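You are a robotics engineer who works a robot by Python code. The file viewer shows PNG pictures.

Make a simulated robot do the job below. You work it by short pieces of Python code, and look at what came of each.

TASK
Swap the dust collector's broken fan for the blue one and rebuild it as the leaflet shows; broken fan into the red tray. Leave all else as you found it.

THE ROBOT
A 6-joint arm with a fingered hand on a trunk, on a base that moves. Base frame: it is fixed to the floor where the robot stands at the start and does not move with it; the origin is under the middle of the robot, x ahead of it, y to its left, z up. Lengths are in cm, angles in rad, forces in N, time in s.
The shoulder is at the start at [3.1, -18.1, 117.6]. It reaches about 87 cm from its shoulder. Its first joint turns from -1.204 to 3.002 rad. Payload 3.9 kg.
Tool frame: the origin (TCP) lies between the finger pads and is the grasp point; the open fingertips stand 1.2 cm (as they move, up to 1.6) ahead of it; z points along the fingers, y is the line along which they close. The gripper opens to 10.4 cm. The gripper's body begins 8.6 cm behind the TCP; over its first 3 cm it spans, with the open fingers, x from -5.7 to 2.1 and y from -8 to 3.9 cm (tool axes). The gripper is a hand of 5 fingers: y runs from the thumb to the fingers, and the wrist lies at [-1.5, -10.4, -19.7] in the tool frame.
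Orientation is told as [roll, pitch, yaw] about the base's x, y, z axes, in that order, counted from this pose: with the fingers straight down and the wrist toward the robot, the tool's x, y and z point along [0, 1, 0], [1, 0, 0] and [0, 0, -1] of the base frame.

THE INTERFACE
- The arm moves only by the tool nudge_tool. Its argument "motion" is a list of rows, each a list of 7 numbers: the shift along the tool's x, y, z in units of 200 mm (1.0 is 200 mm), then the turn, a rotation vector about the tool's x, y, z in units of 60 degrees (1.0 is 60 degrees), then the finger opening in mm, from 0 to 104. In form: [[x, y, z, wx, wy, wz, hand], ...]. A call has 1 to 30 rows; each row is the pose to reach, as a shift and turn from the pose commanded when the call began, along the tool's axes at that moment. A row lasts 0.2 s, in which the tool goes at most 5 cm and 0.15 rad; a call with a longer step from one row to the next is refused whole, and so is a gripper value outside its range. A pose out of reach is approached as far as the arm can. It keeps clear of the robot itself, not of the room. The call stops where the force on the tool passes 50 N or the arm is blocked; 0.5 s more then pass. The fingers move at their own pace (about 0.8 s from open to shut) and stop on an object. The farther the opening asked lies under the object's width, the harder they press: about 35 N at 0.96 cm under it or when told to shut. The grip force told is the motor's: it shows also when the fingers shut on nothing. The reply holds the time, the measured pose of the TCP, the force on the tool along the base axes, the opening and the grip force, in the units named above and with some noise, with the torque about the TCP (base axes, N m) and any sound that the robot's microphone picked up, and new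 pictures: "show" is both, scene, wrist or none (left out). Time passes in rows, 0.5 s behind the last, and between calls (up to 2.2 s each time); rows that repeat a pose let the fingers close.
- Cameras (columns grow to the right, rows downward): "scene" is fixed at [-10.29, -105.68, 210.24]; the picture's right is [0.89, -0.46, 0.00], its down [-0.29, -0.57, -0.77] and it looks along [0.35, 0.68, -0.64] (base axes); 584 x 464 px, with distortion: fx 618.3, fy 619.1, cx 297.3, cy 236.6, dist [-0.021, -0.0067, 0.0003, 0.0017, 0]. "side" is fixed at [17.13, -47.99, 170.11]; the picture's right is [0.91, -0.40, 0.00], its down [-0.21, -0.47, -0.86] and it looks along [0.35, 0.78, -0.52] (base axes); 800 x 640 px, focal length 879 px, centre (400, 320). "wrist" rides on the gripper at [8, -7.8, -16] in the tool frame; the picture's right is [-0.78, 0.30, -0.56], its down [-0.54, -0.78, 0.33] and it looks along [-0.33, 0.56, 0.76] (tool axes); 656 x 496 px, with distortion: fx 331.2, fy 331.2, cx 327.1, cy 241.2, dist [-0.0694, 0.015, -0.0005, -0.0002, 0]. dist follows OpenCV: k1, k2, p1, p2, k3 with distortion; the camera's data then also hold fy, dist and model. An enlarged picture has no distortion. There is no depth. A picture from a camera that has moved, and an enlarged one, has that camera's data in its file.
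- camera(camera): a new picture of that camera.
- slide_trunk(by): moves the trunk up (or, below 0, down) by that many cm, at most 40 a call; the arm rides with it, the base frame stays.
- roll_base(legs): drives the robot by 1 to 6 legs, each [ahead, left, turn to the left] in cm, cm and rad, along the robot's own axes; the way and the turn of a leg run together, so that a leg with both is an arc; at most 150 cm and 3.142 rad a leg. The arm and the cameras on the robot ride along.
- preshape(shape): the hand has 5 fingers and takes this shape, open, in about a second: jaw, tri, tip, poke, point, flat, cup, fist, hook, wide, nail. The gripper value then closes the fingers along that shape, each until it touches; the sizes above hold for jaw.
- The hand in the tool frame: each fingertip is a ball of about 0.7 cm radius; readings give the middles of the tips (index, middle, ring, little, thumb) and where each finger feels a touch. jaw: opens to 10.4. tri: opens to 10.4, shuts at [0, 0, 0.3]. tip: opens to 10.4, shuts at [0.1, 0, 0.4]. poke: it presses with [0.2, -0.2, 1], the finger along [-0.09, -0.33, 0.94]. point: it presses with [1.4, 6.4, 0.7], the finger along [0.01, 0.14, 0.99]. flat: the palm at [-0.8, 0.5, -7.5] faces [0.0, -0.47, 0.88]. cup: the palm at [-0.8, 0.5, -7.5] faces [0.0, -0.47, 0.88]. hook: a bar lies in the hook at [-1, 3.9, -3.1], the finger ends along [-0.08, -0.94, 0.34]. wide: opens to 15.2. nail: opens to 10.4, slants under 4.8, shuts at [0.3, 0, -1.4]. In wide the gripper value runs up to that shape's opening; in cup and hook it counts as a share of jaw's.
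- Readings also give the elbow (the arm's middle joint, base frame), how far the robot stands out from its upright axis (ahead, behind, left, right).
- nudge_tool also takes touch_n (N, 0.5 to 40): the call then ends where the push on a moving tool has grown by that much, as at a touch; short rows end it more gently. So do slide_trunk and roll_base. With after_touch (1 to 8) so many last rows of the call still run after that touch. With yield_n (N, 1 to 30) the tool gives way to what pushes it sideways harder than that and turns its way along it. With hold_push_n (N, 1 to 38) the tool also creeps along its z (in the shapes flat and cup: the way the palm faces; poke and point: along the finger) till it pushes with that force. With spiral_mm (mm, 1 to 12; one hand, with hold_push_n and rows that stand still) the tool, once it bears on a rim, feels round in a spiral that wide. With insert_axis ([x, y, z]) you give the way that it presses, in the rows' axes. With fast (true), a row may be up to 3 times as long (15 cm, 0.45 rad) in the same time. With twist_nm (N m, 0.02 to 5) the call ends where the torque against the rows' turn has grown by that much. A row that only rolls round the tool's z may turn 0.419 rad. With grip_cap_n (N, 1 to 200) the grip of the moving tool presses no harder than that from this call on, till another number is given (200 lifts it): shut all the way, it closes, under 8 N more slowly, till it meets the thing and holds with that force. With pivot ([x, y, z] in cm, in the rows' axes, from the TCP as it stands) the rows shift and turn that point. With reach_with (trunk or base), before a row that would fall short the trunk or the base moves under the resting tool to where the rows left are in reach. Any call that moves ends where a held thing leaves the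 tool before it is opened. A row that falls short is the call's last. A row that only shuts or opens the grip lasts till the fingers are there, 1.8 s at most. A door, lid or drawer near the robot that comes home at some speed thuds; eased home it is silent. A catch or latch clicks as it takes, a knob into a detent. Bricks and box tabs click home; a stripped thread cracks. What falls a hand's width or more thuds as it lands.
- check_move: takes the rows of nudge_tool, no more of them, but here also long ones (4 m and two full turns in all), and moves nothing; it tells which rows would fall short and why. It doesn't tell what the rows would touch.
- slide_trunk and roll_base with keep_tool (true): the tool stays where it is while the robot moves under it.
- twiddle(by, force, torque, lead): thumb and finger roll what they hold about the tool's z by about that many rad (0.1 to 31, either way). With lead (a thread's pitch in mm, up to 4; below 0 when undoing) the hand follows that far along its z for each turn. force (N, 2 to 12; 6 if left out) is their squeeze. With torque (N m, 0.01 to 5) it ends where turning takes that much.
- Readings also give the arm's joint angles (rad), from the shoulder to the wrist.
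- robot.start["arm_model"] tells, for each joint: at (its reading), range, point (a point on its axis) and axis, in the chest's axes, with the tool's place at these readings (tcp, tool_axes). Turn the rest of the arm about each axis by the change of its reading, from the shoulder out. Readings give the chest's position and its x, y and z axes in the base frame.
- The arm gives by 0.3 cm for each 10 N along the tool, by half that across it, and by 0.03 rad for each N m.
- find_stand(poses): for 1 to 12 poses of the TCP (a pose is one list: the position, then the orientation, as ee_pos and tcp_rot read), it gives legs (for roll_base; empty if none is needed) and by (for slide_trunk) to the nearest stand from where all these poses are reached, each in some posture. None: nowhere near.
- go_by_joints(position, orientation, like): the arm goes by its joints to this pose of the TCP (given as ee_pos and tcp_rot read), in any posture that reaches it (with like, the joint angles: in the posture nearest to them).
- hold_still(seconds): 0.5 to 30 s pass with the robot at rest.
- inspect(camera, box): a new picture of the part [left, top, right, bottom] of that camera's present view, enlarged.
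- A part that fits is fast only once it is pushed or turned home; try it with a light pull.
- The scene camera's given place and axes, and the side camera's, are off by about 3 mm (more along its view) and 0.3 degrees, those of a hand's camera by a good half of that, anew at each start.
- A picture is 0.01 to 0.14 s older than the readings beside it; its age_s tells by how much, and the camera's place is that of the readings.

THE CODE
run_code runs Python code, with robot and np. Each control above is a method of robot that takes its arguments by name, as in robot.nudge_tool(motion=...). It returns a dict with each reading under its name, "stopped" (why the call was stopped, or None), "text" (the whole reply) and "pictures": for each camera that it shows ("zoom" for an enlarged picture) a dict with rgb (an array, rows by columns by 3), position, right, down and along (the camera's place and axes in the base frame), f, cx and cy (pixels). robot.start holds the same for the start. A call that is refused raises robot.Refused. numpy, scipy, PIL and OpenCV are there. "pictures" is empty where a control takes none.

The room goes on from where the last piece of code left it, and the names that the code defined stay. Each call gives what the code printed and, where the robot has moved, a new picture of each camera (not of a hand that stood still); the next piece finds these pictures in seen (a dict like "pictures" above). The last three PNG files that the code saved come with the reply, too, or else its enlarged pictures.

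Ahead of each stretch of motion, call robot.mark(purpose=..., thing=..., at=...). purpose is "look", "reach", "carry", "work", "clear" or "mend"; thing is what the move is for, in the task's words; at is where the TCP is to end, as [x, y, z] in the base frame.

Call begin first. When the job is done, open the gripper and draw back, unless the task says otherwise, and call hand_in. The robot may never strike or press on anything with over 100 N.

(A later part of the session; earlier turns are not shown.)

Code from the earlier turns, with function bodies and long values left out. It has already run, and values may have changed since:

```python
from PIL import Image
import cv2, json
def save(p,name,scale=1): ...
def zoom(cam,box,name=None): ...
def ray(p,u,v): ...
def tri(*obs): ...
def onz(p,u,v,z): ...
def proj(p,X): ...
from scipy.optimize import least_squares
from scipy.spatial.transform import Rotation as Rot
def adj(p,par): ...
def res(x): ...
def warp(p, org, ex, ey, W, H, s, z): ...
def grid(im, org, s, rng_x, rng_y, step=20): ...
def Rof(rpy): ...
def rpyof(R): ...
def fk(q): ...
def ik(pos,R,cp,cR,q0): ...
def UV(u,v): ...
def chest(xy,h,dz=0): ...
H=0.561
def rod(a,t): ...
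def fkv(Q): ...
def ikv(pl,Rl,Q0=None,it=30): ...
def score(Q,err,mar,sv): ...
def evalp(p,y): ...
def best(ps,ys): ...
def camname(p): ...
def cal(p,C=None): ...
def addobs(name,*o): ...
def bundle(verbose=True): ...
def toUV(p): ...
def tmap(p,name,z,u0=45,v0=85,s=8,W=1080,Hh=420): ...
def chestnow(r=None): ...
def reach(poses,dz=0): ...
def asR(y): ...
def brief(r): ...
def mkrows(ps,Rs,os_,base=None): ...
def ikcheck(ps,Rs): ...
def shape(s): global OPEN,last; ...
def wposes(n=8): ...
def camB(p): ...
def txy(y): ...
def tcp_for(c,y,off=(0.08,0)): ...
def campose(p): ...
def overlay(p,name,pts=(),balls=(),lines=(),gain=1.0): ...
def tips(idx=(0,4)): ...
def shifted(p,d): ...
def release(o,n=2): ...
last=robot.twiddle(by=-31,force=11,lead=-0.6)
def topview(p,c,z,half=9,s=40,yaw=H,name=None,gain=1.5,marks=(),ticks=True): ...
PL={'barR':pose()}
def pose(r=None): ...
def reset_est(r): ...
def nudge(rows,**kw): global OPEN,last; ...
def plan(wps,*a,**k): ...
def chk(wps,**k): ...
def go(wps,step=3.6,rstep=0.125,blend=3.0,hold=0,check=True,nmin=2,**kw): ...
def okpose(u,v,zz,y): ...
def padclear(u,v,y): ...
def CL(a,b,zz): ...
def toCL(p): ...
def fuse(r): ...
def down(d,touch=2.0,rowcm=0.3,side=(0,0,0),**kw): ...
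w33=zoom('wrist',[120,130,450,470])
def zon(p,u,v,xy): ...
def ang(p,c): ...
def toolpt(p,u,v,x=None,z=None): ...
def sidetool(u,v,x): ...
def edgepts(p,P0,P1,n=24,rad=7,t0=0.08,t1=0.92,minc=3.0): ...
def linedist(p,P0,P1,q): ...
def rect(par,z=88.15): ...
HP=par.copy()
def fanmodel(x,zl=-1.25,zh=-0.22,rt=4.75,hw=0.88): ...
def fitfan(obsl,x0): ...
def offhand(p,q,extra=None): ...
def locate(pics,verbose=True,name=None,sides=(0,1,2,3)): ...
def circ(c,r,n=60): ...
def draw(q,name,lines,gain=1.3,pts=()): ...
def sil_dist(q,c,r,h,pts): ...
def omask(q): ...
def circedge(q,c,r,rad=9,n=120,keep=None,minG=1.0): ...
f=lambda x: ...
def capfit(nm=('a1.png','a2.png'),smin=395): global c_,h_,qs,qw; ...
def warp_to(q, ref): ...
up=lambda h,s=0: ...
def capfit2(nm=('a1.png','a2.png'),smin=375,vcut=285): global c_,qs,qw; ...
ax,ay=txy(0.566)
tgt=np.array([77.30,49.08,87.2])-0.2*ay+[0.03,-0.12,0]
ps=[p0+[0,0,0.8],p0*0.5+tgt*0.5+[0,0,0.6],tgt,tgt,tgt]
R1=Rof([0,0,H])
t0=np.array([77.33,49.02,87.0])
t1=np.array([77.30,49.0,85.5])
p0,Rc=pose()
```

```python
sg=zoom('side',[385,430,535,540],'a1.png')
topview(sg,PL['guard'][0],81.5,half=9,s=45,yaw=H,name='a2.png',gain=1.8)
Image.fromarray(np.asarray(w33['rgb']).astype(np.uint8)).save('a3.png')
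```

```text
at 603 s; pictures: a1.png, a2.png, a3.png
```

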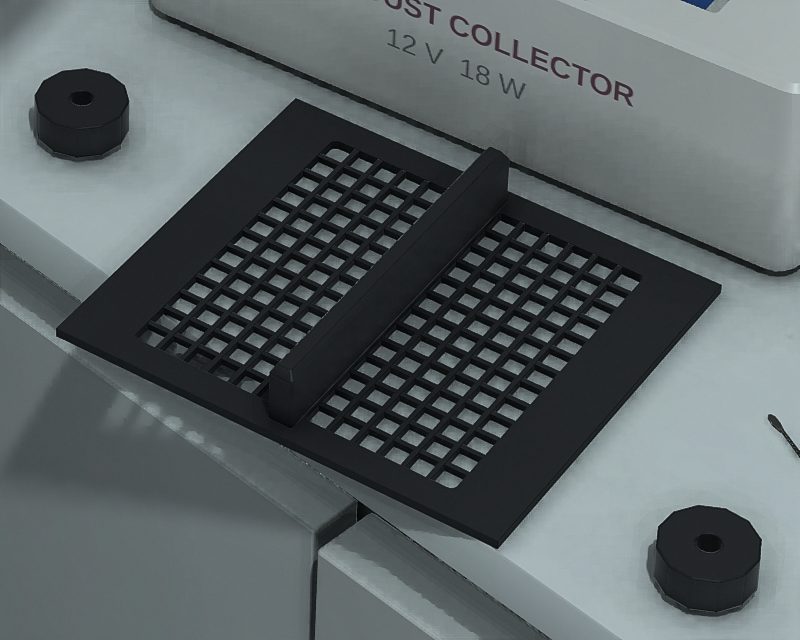

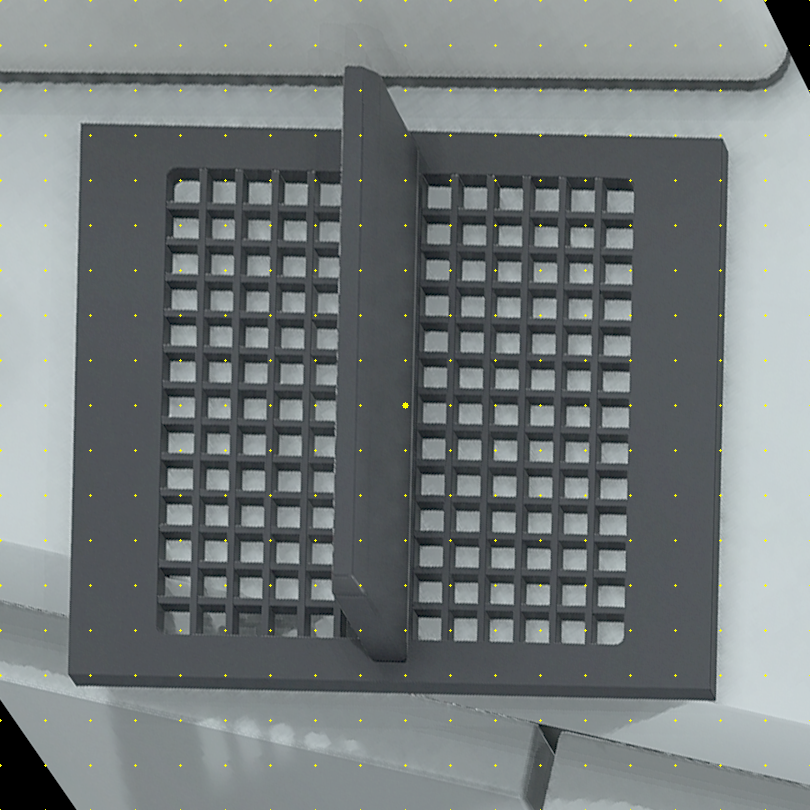

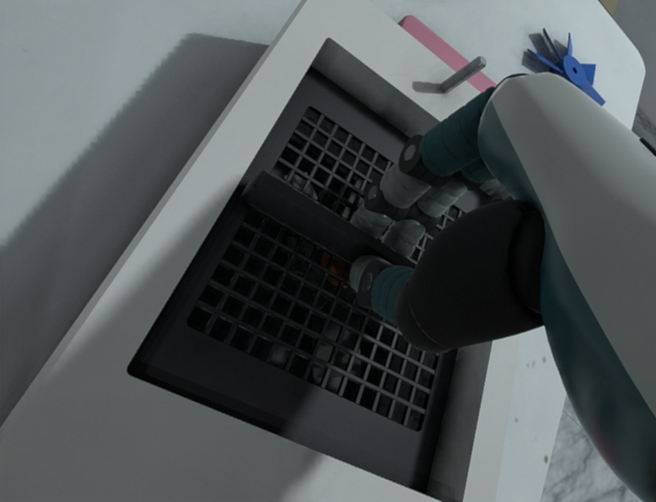

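```python
robot.mark(purpose='clear',thing='orange cap',at=[77.3,49.1,90.5])
p0,Rc=pose()
nudge(mkrows([p0],[Rc],[30]))
ax,ay=txy(H)
gc=PL['guard'][0]+0.21*ax-0.02*ay; gy=0.5376-np.pi/2
print(gc,toCL(gc))
robot.mark(purpose='reach',thing='black guard',at=[float(gc[0]),float(gc[1]),82.9])
go([(p0+[0,0,2.2],H,30),(CL(0,-1,91.0),0.2,28),(CL(-1.0,-9,91.0),-0.9,26),(np.r_[gc[:2],89.0],gy,26),(np.r_[gc[:2],84.6],gy,26)],step=2.6,blend=2.0)
w2=zoom('wrist',[120,130,450,470],'a2.png')
s=zoom('side',[385,430,535,540],'a3.png')
s1=zoom('side',[465,380,535,436],'a1.png')
```

```text
t 604.8 pos [77.28, 48.94, 85.34] rot [-0.002, -0.001, 0.558] F [0.0, -0.8, -0.6] T [-0.01, 0.0, -0.02] open 3.01 grip 0.1 stopped None
   | mean force: [0.31, 0.36, -0.34]
   | joints allow a turn about the tool's z of: [2.094, -1.047]
   est [77.26 49.15 85.42] [-0.001, -0.001, 0.558]
[65.5  39.15 82.89] [ -2.14 -15.32  82.89]
t 608.8 pos [65.65, 39.08, 84.78] rot [-0.004, 0.0, -1.034] F [0.0, 0.7, 0.5] T [0.02, 0.02, 0.02] open 2.65 grip 0.0 stopped None
   | joints allow a turn about the tool's z of: [0.524, -1.745]
   est [65.63 39.09 84.76] [-0.003, 0.0, -1.034]
at 609 s; pictures: scene, wrist, side, a2.png, a3.png, a1.png
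```

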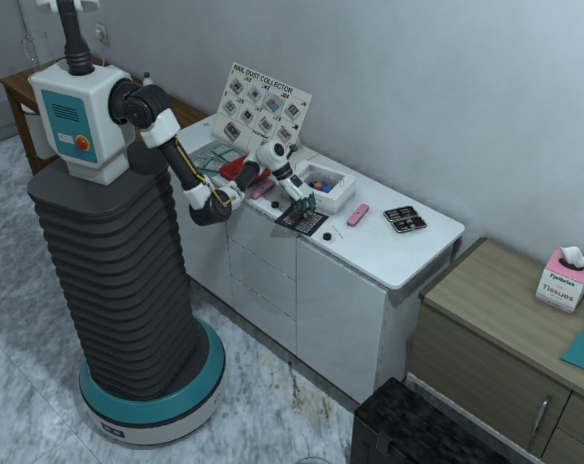

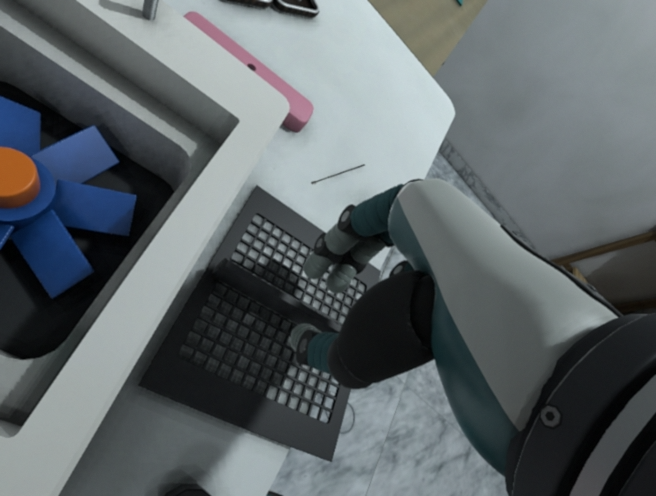

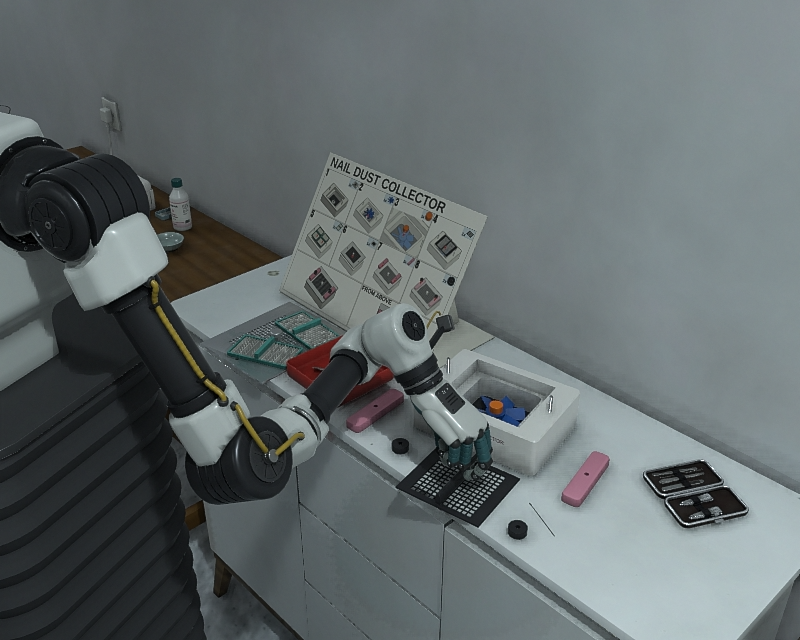

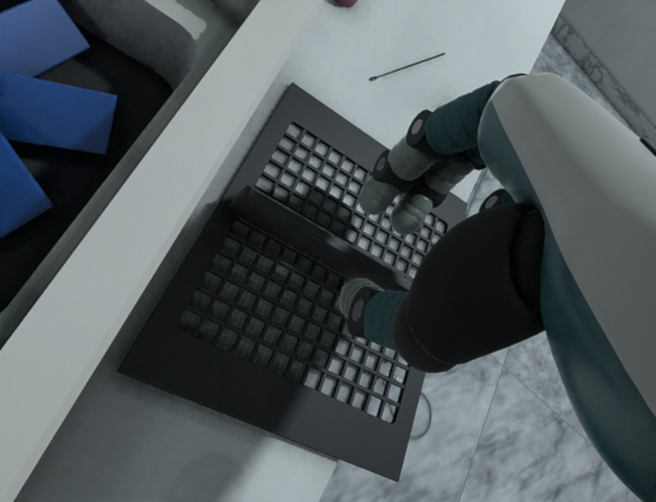

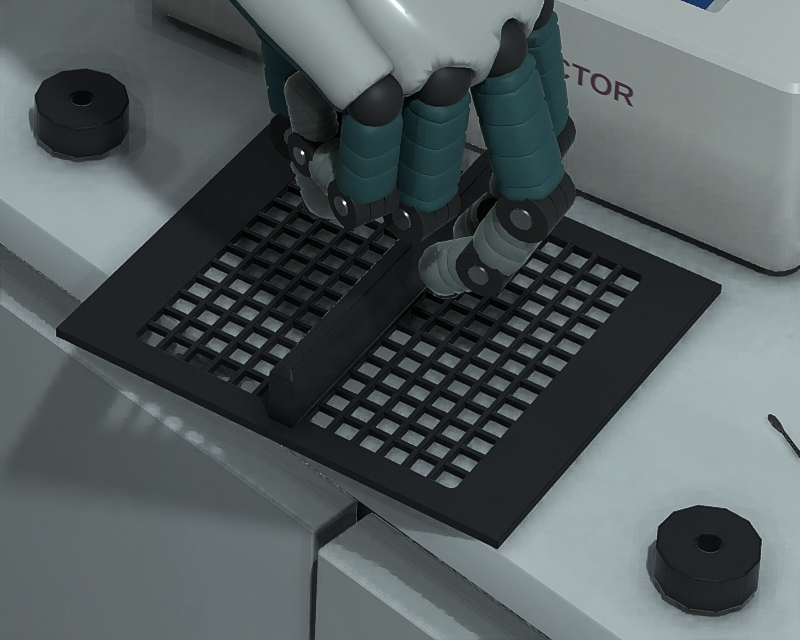

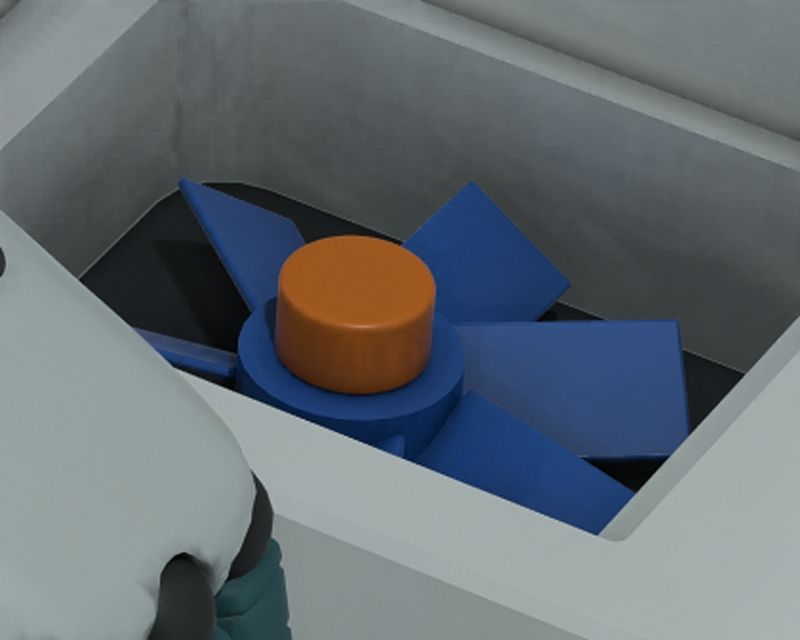

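```python
q=cal(w2)
A_=[onz(q,*uv,81.5) for uv in [(292,83),(117,372),(400,482)]]
cg=(A_[0]+A_[2])/2;print(A_,cg,np.linalg.norm(A_[0]-A_[1]),np.linalg.norm(A_[2]-A_[1]),np.arctan2(*(A_[1]-A_[2])[1::-1]))
pp,Rr=campose(w2);print('guard centre in tool',Rr.T@(cg-pp))
d=cg-pp;d[2]=0
d=np.clip(d,-0.3,0.3)
p0,Rc=pose()
go([(p0+d*0.8+[0,0,-0.8],gy,26),(np.r_[(p0+d*0.8)[:2],82.92],gy,26)],step=0.6,hold=0)
p0,Rc=pose()
nudge(mkrows([p0]*3,[Rc]*3,[0,0,0]),grip_cap_n=10)
w2=zoom('wrist',[120,130,450,470],'a2.png')
```

```text
[array([74.31, 36.38, 81.5 ]), array([67.07, 48.46, 81.5 ]), array([56.59, 42.13, 81.5 ])] [65.45 39.25 81.5 ] 14.086592056912691 12.247241879577508 0.543396011730135
guard centre in tool [ 0.14 -0.16  3.38]
t 610.2 pos [65.48, 39.12, 82.71] rot [-0.002, 0.0, -1.034] F [0.0, -0.2, 0.4] T [-0.02, -0.02, 0.03] open 2.65 grip 0.0 stopped None
   | joints allow a turn about the tool's z of: [0.698, -1.745]
   est [65.53 39.16 82.77] [-0.001, 0.0, -1.034]
t 612.4 pos [65.54, 39.09, 82.71] rot [-0.004, 0.0, -1.034] F [-0.7, -0.3, 0.0] T [-0.01, -0.02, 0.02] open 0.21 grip 9.6 stopped None
   | mean force: [0.03, 0.15, 0.06]
   | touch: [[0.78, 0.25, 0.37], [-0.84, 0.3, 0.4], -, -, [0.09, -0.61, 0.36]]
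   | joints allow a turn about the tool's z of: [0.698, -1.745]
   est [65.53 39.16 82.77] [-0.001, 0.0, -1.034]
at 612 s; pictures: scene, wrist, side, a2.png
```

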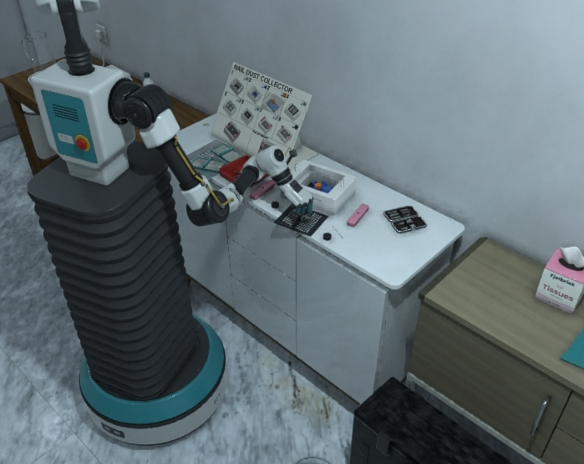

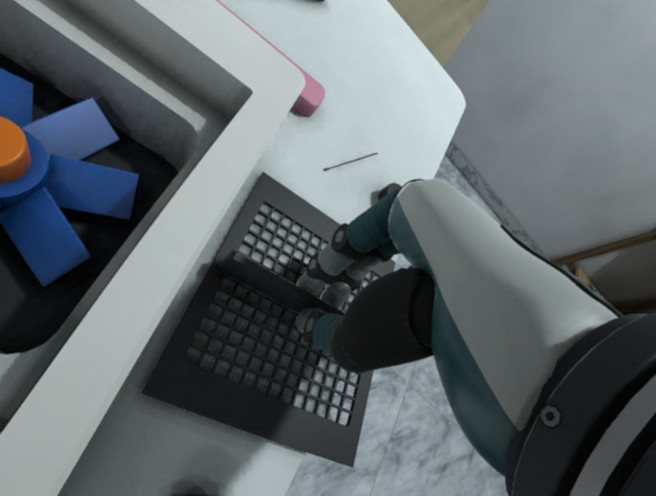

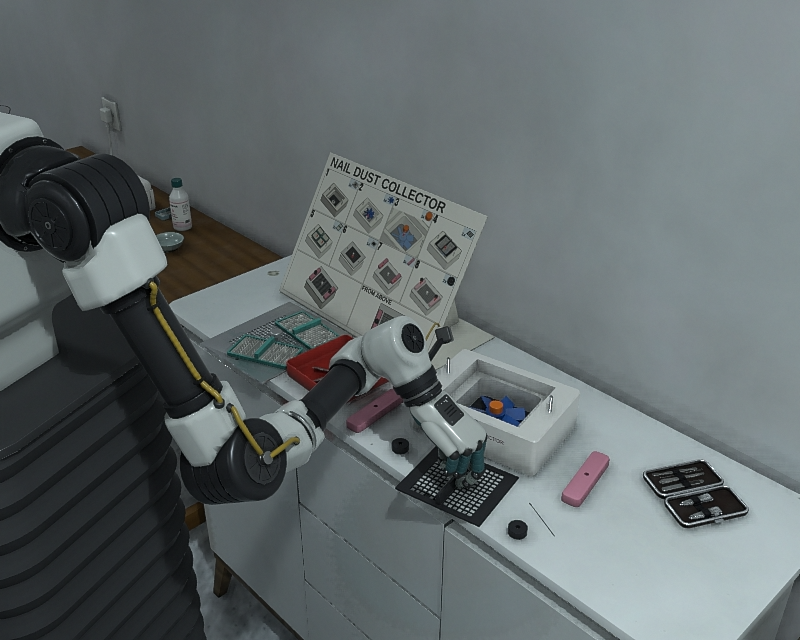

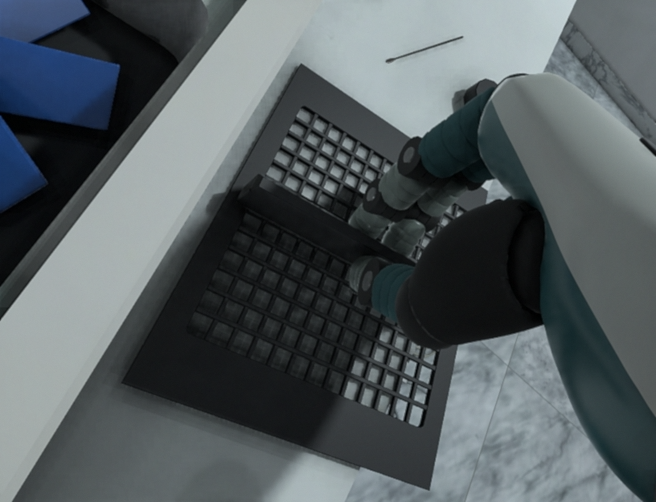

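```python
robot.mark(purpose='carry',thing='black guard',at=[77.29,49.11,87.3])
p0,Rc=pose();yh=0.549-np.pi/2
a_,b_,_z=toCL(p0)
hc=np.array([HP[0],HP[1],90.2])
go([(CL(a_,b_-0.2,86),gy,None),(CL(-1.2,b_-0.2,91.3),gy,None),(CL(0,-9,91.4),yh,None),(np.r_[hc[:2],91.3],yh,None),(hc,yh,None)],step=2.0,blend=2.0,hold=1)
w2=zoom('wrist',[100,120,450,496],'a2.png')
s=zoom('side',[435,345,575,457],'a3.png')
```

```text
t 616.6 pos [77.21, 49.15, 90.31] rot [-0.006, 0.005, -1.016] F [-0.5, -0.3, -0.3] T [0.03, 0.01, 0.0] open 0.22 grip 9.5 stopped None
   | touch: [[0.84, 0.22, 0.38], [-0.83, 0.24, 0.39], -, -, [-0.01, -0.64, 0.34]]
   | joints allow a turn about the tool's z of: [0.873, -2.793]
   est [77.23 49.14 90.29] [-0.004, 0.003, -1.018]
at 617 s; pictures: scene, wrist, side, a2.png, a3.png
```

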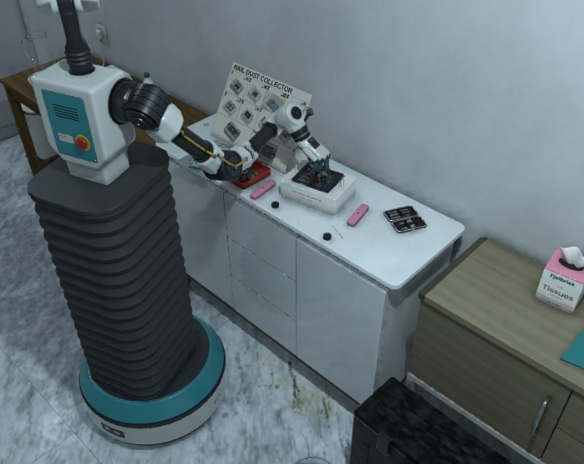

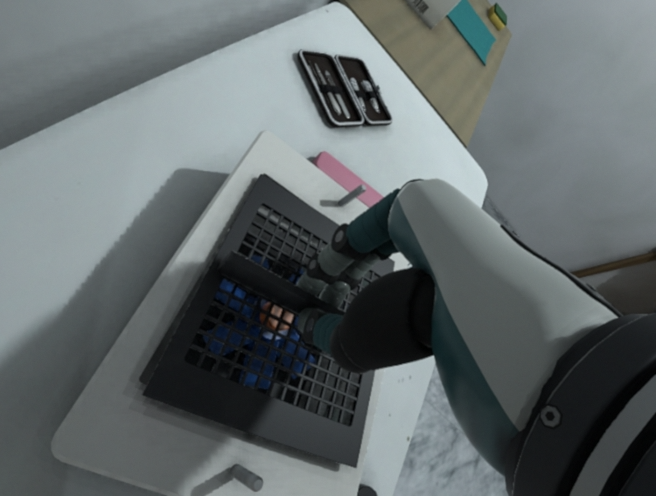

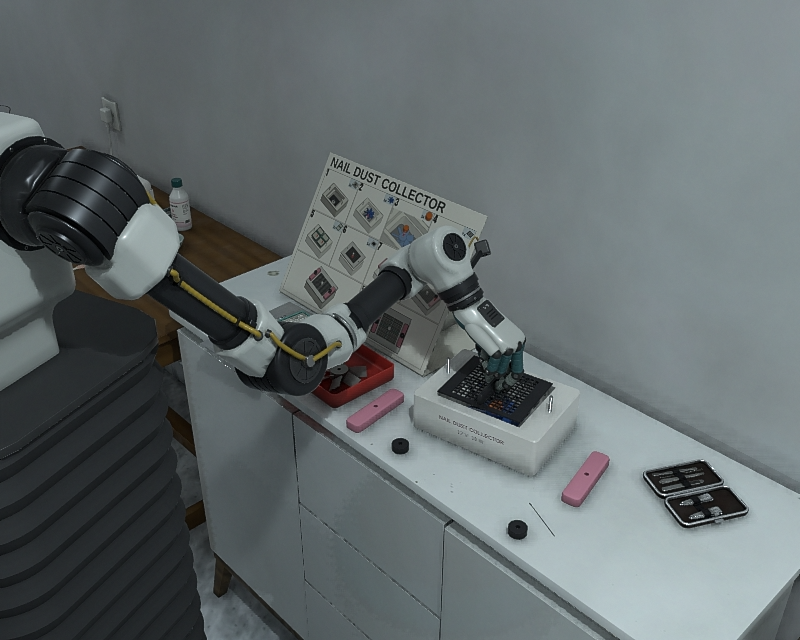

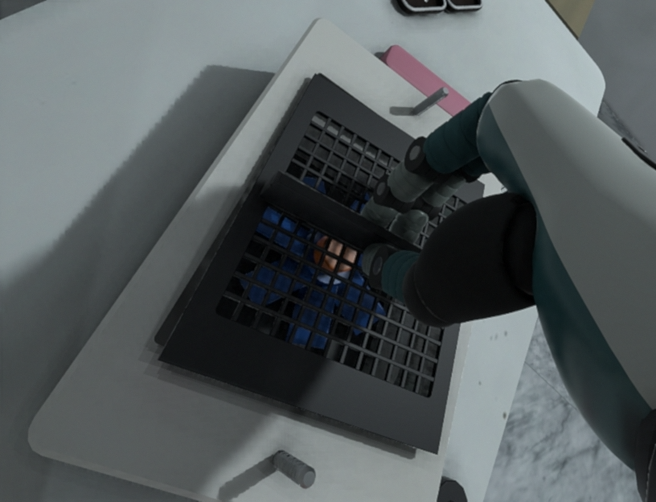

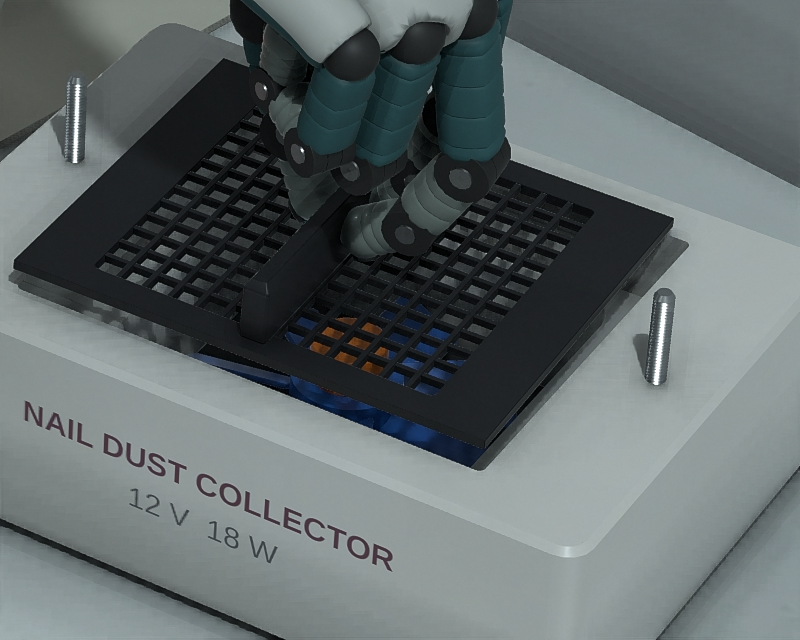

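```python
def crops(p,pts,name,r=22,k=7,gain=1.8):
    a=np.asarray(p['rgb']).astype(float);a=(255*(a/255)**(1/gain)).astype(np.uint8)
    a=cv2.copyMakeBorder(a,r,r,r,r,cv2.BORDER_CONSTANT);o=[]
    for u,v in pts:
        ui,vi=int(round(u)),int(round(v))
        c=cv2.resize(a[vi:vi+2*r+1,ui:ui+2*r+1],None,fx=k,fy=k,interpolation=cv2.INTER_CUBIC)
        cv2.drawMarker(c,(int((r+0.5+u-ui)*k),int((r+0.5+v-vi)*k)),(255,255,0),0,10);o.append(c)
    while len(o)%4: o.append(o[0]*0)
    Image.fromarray(np.vstack([np.hstack(o[i:i+4]) for i in range(0,len(o),4)])).save(name)
PW=[(319,73),(159,360),(437,451),(484,183),(281,459),(308,479),(414,111),(443,92)]
PS=[(673,216),(224,58),(13,260),(485,441),(75,160),(77,77),(655,380),(665,293)]
crops(w2,PW,'a1.png');crops(s,PS,'a2.png')
for a,b in zip(PW,PS):
    x,r_=tri((cal(w2),*a),(cal(s),*b));print(x,r_)
print(rect(HP))
```

```text
[86.03 46.82 88.71] [0.08, 0.08]
[78.18 58.67 88.99] [0.05, 0.05]
[68.11 51.87 89.16] [0.06, 0.06]
[76.06 40.08 88.8 ] [0.01, 0.01]
[72.46 56.9  88.12] [0.04, 0.04]
[72.5  56.99 90.91] [0.03, 0.03]
[82.15 41.4  87.97] [0.04, 0.04]
[82.13 41.45 90.81] [0.1, 0.1]
[array([78.82, 58.53, 88.15]), array([68.21, 52.03, 88.15]), array([75.77, 39.69, 88.15]), array([86.38, 46.19, 88.15])]
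at 617 s; pictures: a1.png, a2.png
```

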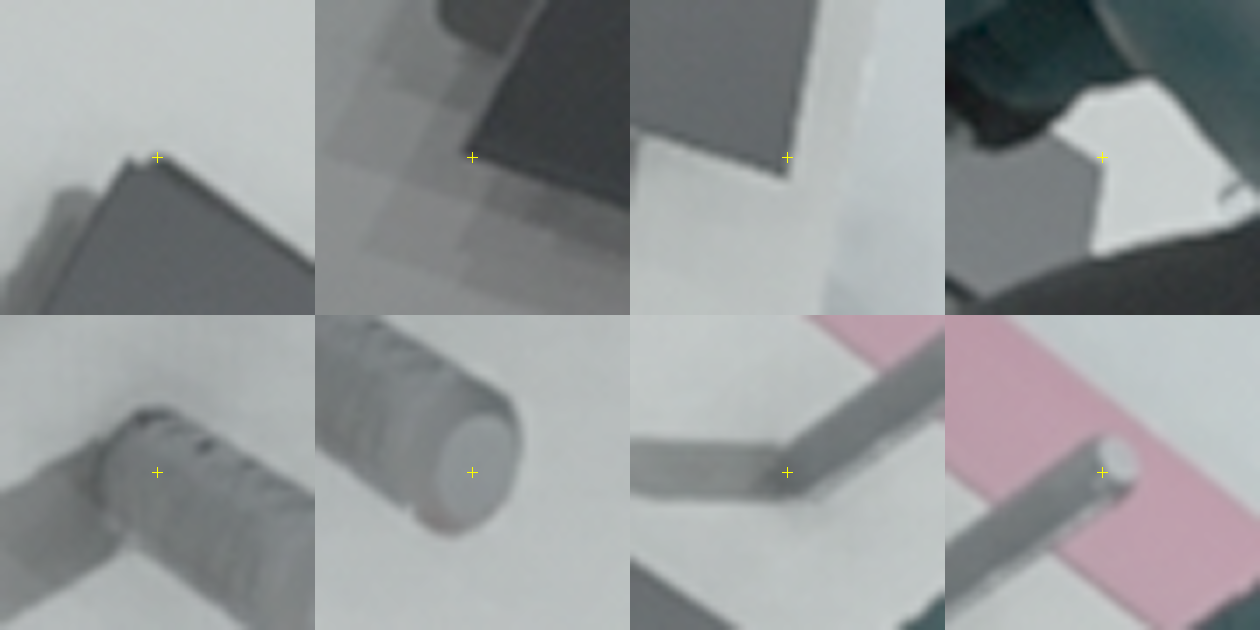

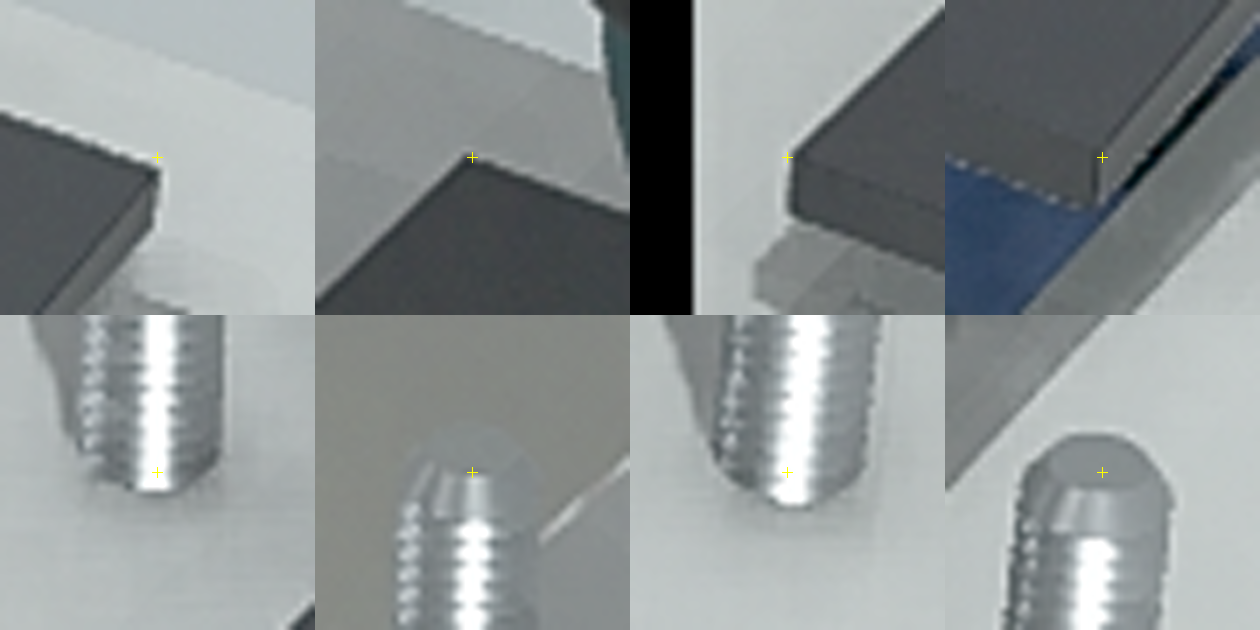

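```python
PW=[(319.8,72.5),(157.5,359.3),(437,454),(484.2,184),(280.5,459),(308.4,478.8),(415,110.5),(445.3,90)]
PS=[(673.5,218),(223.5,57.7),(13.8,260),(484.3,440.5),(74,156.5),(77.3,74),(655.7,378),(664.3,291.3)]
ea,eb=txy(HP[2])
def rectpts(x,A,B):
    Rr=Rot.from_rotvec(x[3]*ea+x[4]*eb).as_matrix();a,b=txy(x[5])
    return [x[:3]+Rr@(i*A*a+j*B*b) for i,j in((-1,1),(1,1),(1,-1),(-1,-1))]
def f(x):
    q=adj(cal(w2),x[6:12]);Cn=rectpts(x,x[12],x[13])
    P=Cn+[np.r_[x[14:16],88.15],np.r_[x[14:16],x[18]],np.r_[x[16:18],88.15],np.r_[x[16:18],x[18]]]
    r=[(proj(q,X_)-a)/0.7 for X_,a in zip(P,PW)]+[(proj(cal(s),X_)-b)/1.0 for X_,b in zip(P,PS)]
    return np.r_[np.concatenate(r),x[6:9]/0.0015,x[9:12]/0.12]
x0=np.r_[77.1,49.3,88.9,0,0,0.549,np.zeros(6),7.1,6.1,72.46,56.9,82.15,41.4,91.0]
S=least_squares(f,x0);x=S.x
print('guard',x[:6].round(3),'half',x[12:14].round(3),'corr',x[6:12].round(3),'studs',x[14:].round(3),'rms',np.sqrt((S.fun**2).mean()))
print([c.round(2) for c in rectpts(x,x[12],x[13])])
dd=np.r_[HP[:2]-x[:2],0];print('to centre',dd,dd@ea,dd@eb,'stud mid',(x[14:16]+x[16:18])/2, 'stud yaw',np.arctan2(*(x[14:16]-x[16:18])[::-1])-np.pi/2)
STL=x[14:16].copy();STR=x[16:18].copy();GX=x.copy()
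```

```text
guard [77.12 49.36 88.93  0.01  0.02  0.59] half [7.14 6.08] corr [-0.   -0.   -0.    0.06 -0.01  0.09] studs [72.52 56.96 82.14 41.34 90.99] rms 0.8864852688218157
[array([86.13, 46.78, 88.69]), array([78.22, 58.67, 88.99]), array([68.1 , 51.93, 89.16]), array([76.01, 40.04, 88.86])]
to centre [ 0.18 -0.25  0.  ] -0.3039697409700136 0.021273371912820988 stud mid [77.33 49.15] stud yaw 0.5519798783609309
at 617 s; pictures: none, as the robot has not moved
```

```python
def retarget(cobj,Robj,cnew,Rnew):
    p0,Rc=pose();D=Rnew@Robj.T
    return np.array(cnew)+D@(p0-np.array(cobj)),D@Rc
Rz=lambda y:Rot.from_rotvec([0,0,y]).as_matrix()
print(GX[:6].round(4).tolist())
Robj=Rot.from_rotvec(GX[3]*ea+GX[4]*eb).as_matrix()@Rz(GX[5])
pn,Rn=retarget(GX[:3],Robj,[HP[0]+0.02,HP[1]+0.02,88.62],Rz(0.550))
go([(pn,rpyof(Rn),None)],step=0.3,rstep=0.02,hold=1)
w2=zoom('wrist',[100,120,450,496],'a2.png')
s=zoom('side',[435,345,575,457],'a3.png')
```

```text
[77.116, 49.356, 88.927, 0.0148, 0.0205, 0.5872]
t 617.8 pos [77.55, 49.01, 89.94] rot [0.009, -0.02, -1.05] F [-1.3, 0.2, -0.4] T [0.01, -0.03, -0.01] open 0.22 grip 10.2 stopped None
   | touch: [[0.81, 0.2, 0.36], [-0.79, 0.35, 0.48], -, -, [0.04, -0.56, 0.28]]
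   | joints allow a turn about the tool's z of: [0.698, -2.967]
   est [77.5  48.98 89.95] [0.01, -0.019, -1.053]
at 618 s; pictures: scene, wrist, side, a2.png, a3.png
```

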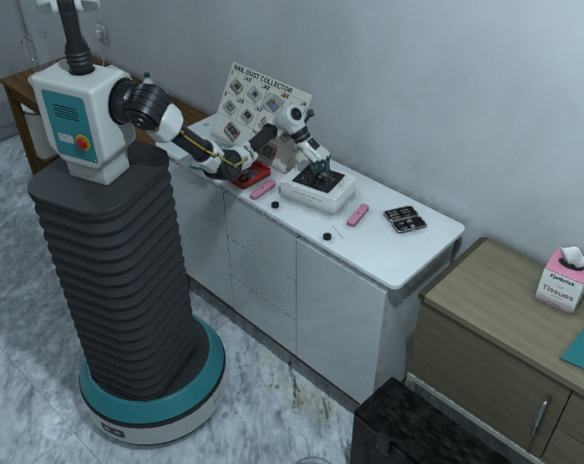

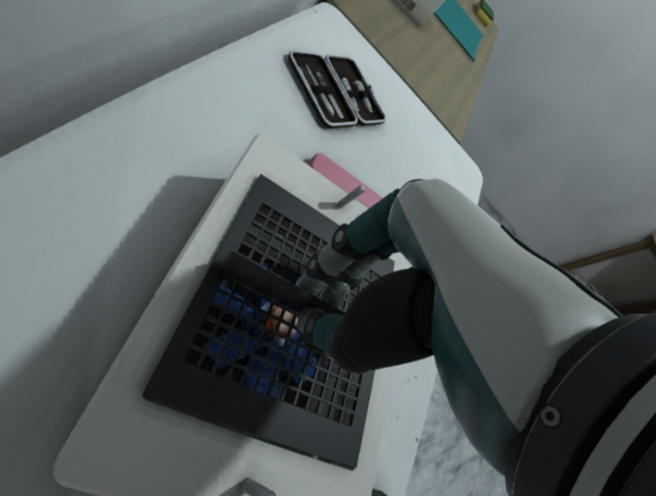

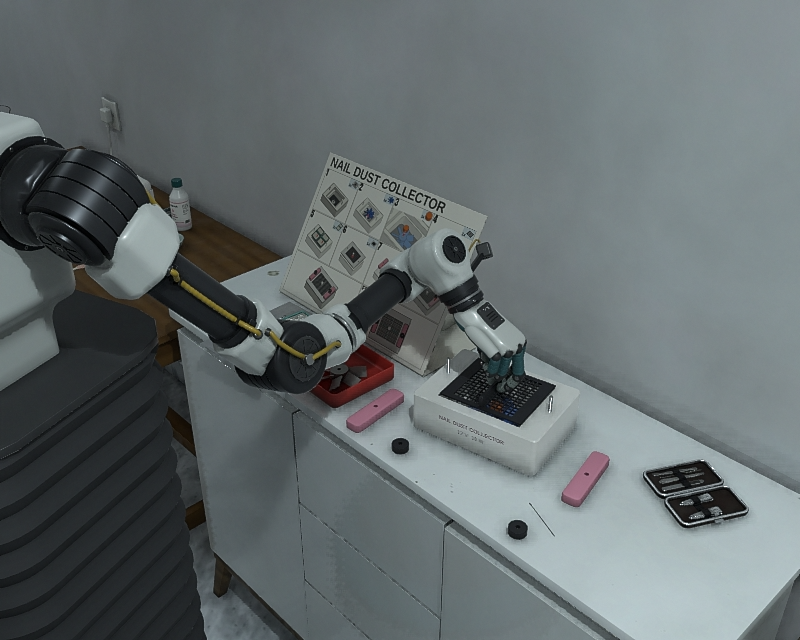

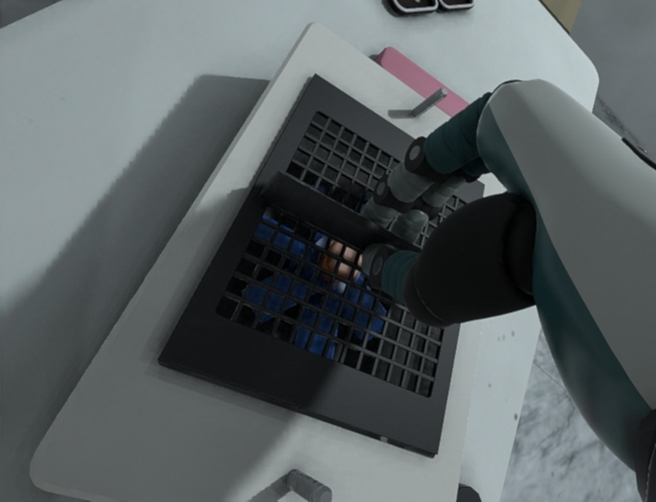

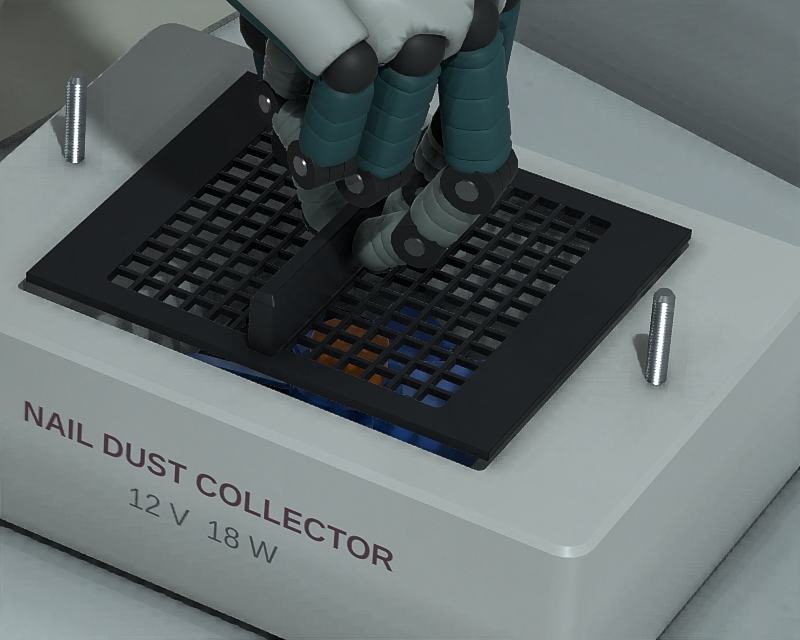

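```python
PW=[(316.5,74),(158.5,361),(435,457),(484,185),(297,481),(324,494),(414,111),(445,91)]
PS=[(691,232),(250,71),(26,273),(488,452)]
crops(w2,PW,'a1.png');crops(s,PS+[(18,287),(484,470),(691,243),(250,90)],'a2.png')
```

```text
at 618 s; pictures: a1.png, a2.png
```

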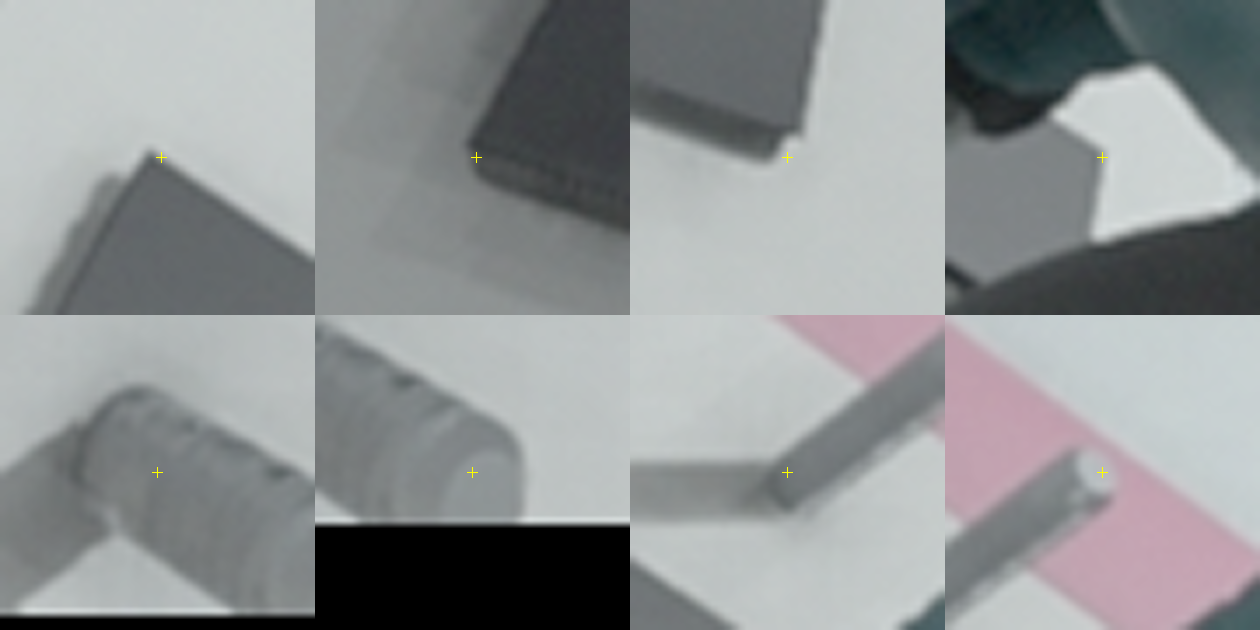

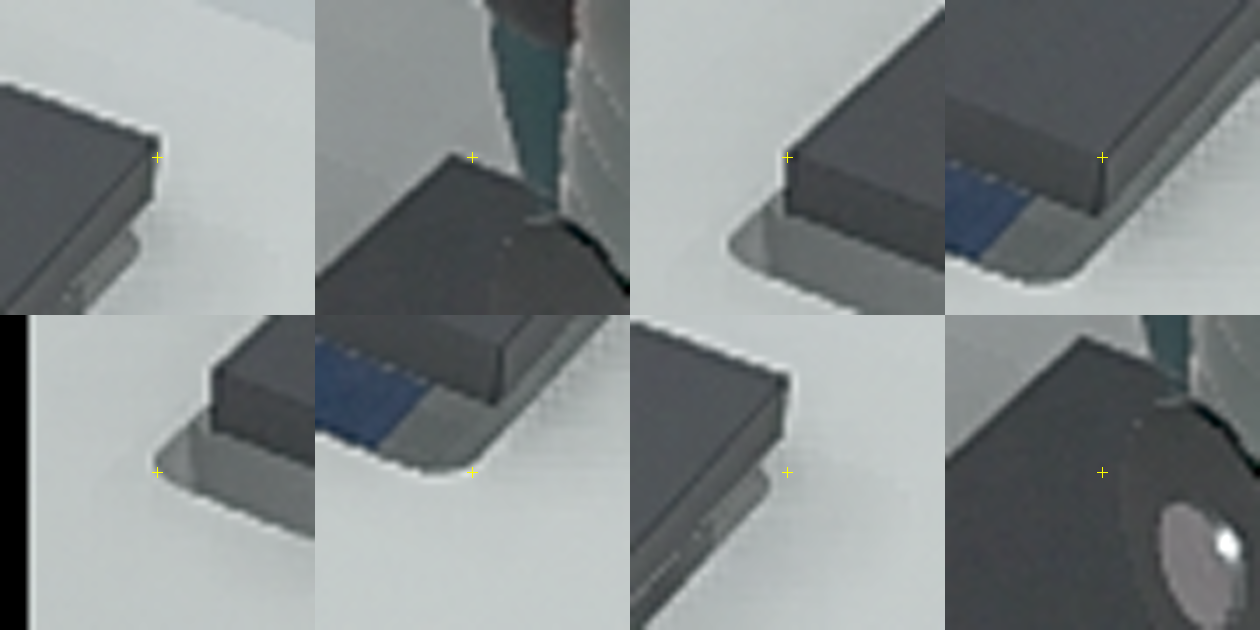

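```python
PW=[(315,73),(157,359.6),(437.3,454),(484.2,183.7),(293.3,478),(325.5,497),(414.5,112.5),(444,91)]
PS=[(691.4,229.3),(247.3,70.5),(26,272.4),(488.3,452)]
def f(x):
    q=adj(cal(w2),x[6:12]);Cn=rectpts(x,GX[12],GX[13])
    P=Cn+[np.r_[STL,88.15],np.r_[STL,GX[18]],np.r_[STR,88.15],np.r_[STR,GX[18]]]
    r=[(proj(q,X_)-a)/0.7 for X_,a in zip(P,PW)]+[(proj(cal(s),X_)-b)/1.0 for X_,b in zip(P,PS)]
    return np.r_[np.concatenate(r),x[6:9]/0.0015,x[9:12]/0.12]
S=least_squares(f,np.r_[77.3,49.1,88.6,0,0,0.549,np.zeros(6)]);x=S.x
print('guard',x[:6].round(4).tolist(),'corr',x[6:12].round(3),'rms',np.sqrt((S.fun**2).mean()))
dd=np.r_[HP[:2]-x[:2],0];print('to centre',dd,dd@ea,dd@eb)
for c in rectpts(x,GX[12],GX[13]):
    d=c-np.r_[HP[:2],0];print(round(d@ea,2),round(d@eb,2),round(c[2],2))
G2=x.copy()
```

```text
guard [77.5031, 49.2043, 88.5083, 0.0062, 0.0005, 0.5567] corr [-0.   -0.   -0.   -0.05  0.02  0.12] rms 0.7503225245015811
to centre [-0.21 -0.1   0.  ] 0.027569595360689012 -0.22957798828777307
-7.13 6.36 88.47
7.16 6.26 88.47
7.07 -5.9 88.55
-7.21 -5.8 88.54
at 618 s; pictures: none, as the robot has not moved
```

```python
Robj=Rot.from_rotvec(G2[3]*ea+G2[4]*eb).as_matrix()@Rz(G2[5])
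pn,Rn=retarget(G2[:3],Robj,[HP[0]+0.01,HP[1]+0.01,G2[2]],Rz(0.550))
ps=[pn,pn,pn]+[pn-[0,0,d] for d in (0.15,0.3,0.5,0.75,1.0,1.3,1.6,1.9,2.15,2.35,2.5,2.65,2.8,2.95)]
nudge(mkrows(ps,[Rn]*len(ps),[0]*len(ps)),touch_n=1.8)
w2=zoom('wrist',[120,130,450,470],'a2.png')
s=zoom('side',[435,345,575,457],'a3.png')
```

```text
t 620.0 pos [77.31, 48.9, 89.42] rot [0.015, -0.023, -1.064] F [0.3, 1.5, 0.6] T [0.03, -0.01, 0.03] open 0.16 grip 10.4 stopped stopped in row 8: the force on the tool changed by as much as was asked; the commanded pose now lies on the row's line, as far along as the tool got
   | touch: [[0.91, 0.17, 0.54], [-0.81, 0.25, 0.36], -, -, [-0.04, -0.59, 0.32]]
   | joints allow a turn about the tool's z of: [0.873, -2.967]
   | stopped in row 8: the force on the tool changed by as much as was asked; the commanded pose now lies on the row's line, as far along as the tool got
   est [77.3  48.9  89.42] [0.016, -0.021, -1.062]
at 620 s; pictures: scene, wrist, side, a2.png, a3.png
```

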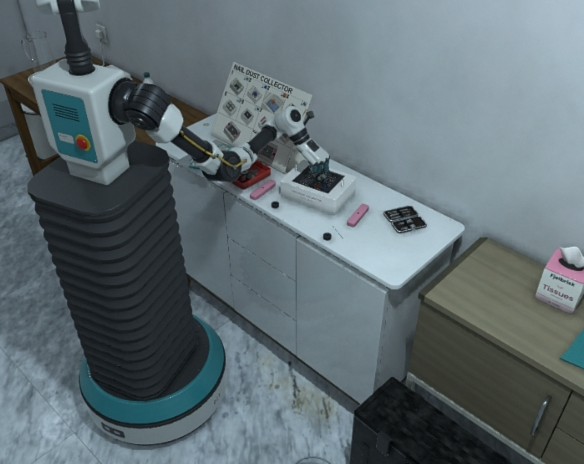

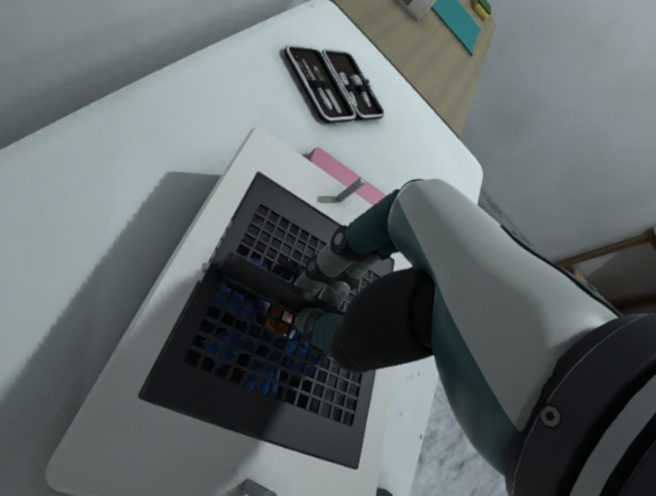

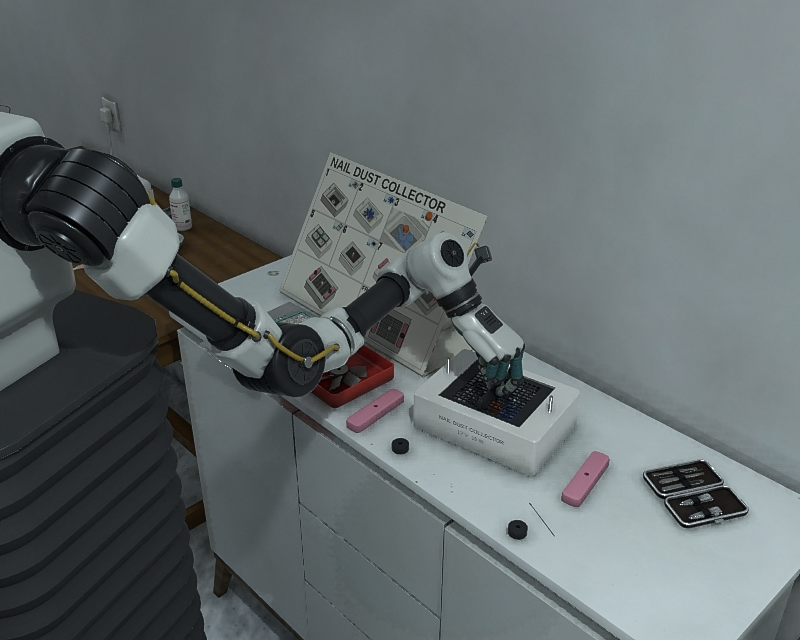

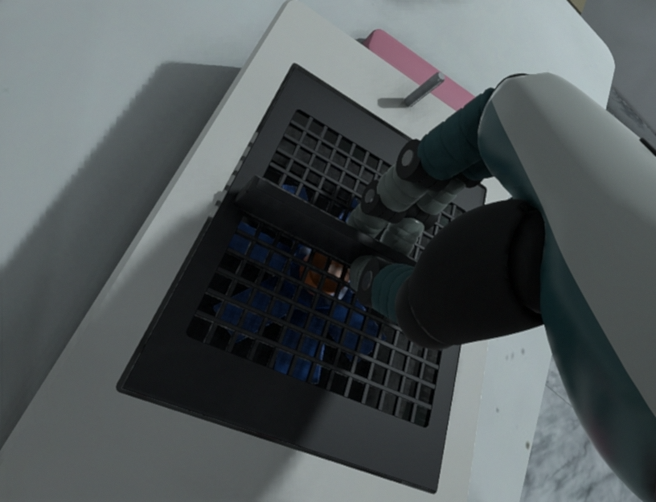

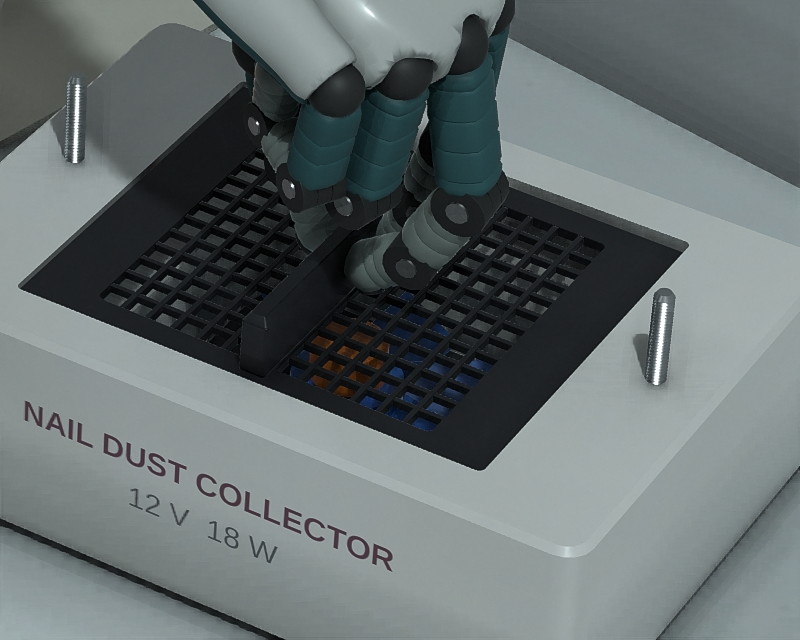

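```python
down(2.3,touch=3.0,rowcm=0.22,side=(0.03,0.09,0))
w2=zoom('wrist',[120,130,450,470],'a2.png')
s=zoom('side',[435,345,575,457],'a3.png')
```

```text
t 622.9 pos [77.29, 48.97, 87.41] rot [0.015, -0.023, -1.064] F [0.5, 0.4, 0.8] T [0.01, -0.06, -0.01] open 0.21 grip 9.7 stopped stopped in row 11: the force on the tool changed by as much as was asked; the commanded pose now lies on the row's line, as far along as the tool got
   | touch: [[0.83, 0.18, 0.52], [-0.85, 0.31, 0.31], -, -, [-0.03, -0.62, 0.26]]
   | joints allow a turn about the tool's z of: [0.698, -2.793]
   | stopped in row 11: the force on the tool changed by as much as was asked; the commanded pose now lies on the row's line, as far along as the tool got
   est [77.3  48.98 87.41] [0.015, -0.022, -1.063]
at 623 s; pictures: scene, wrist, side, a2.png, a3.png
```

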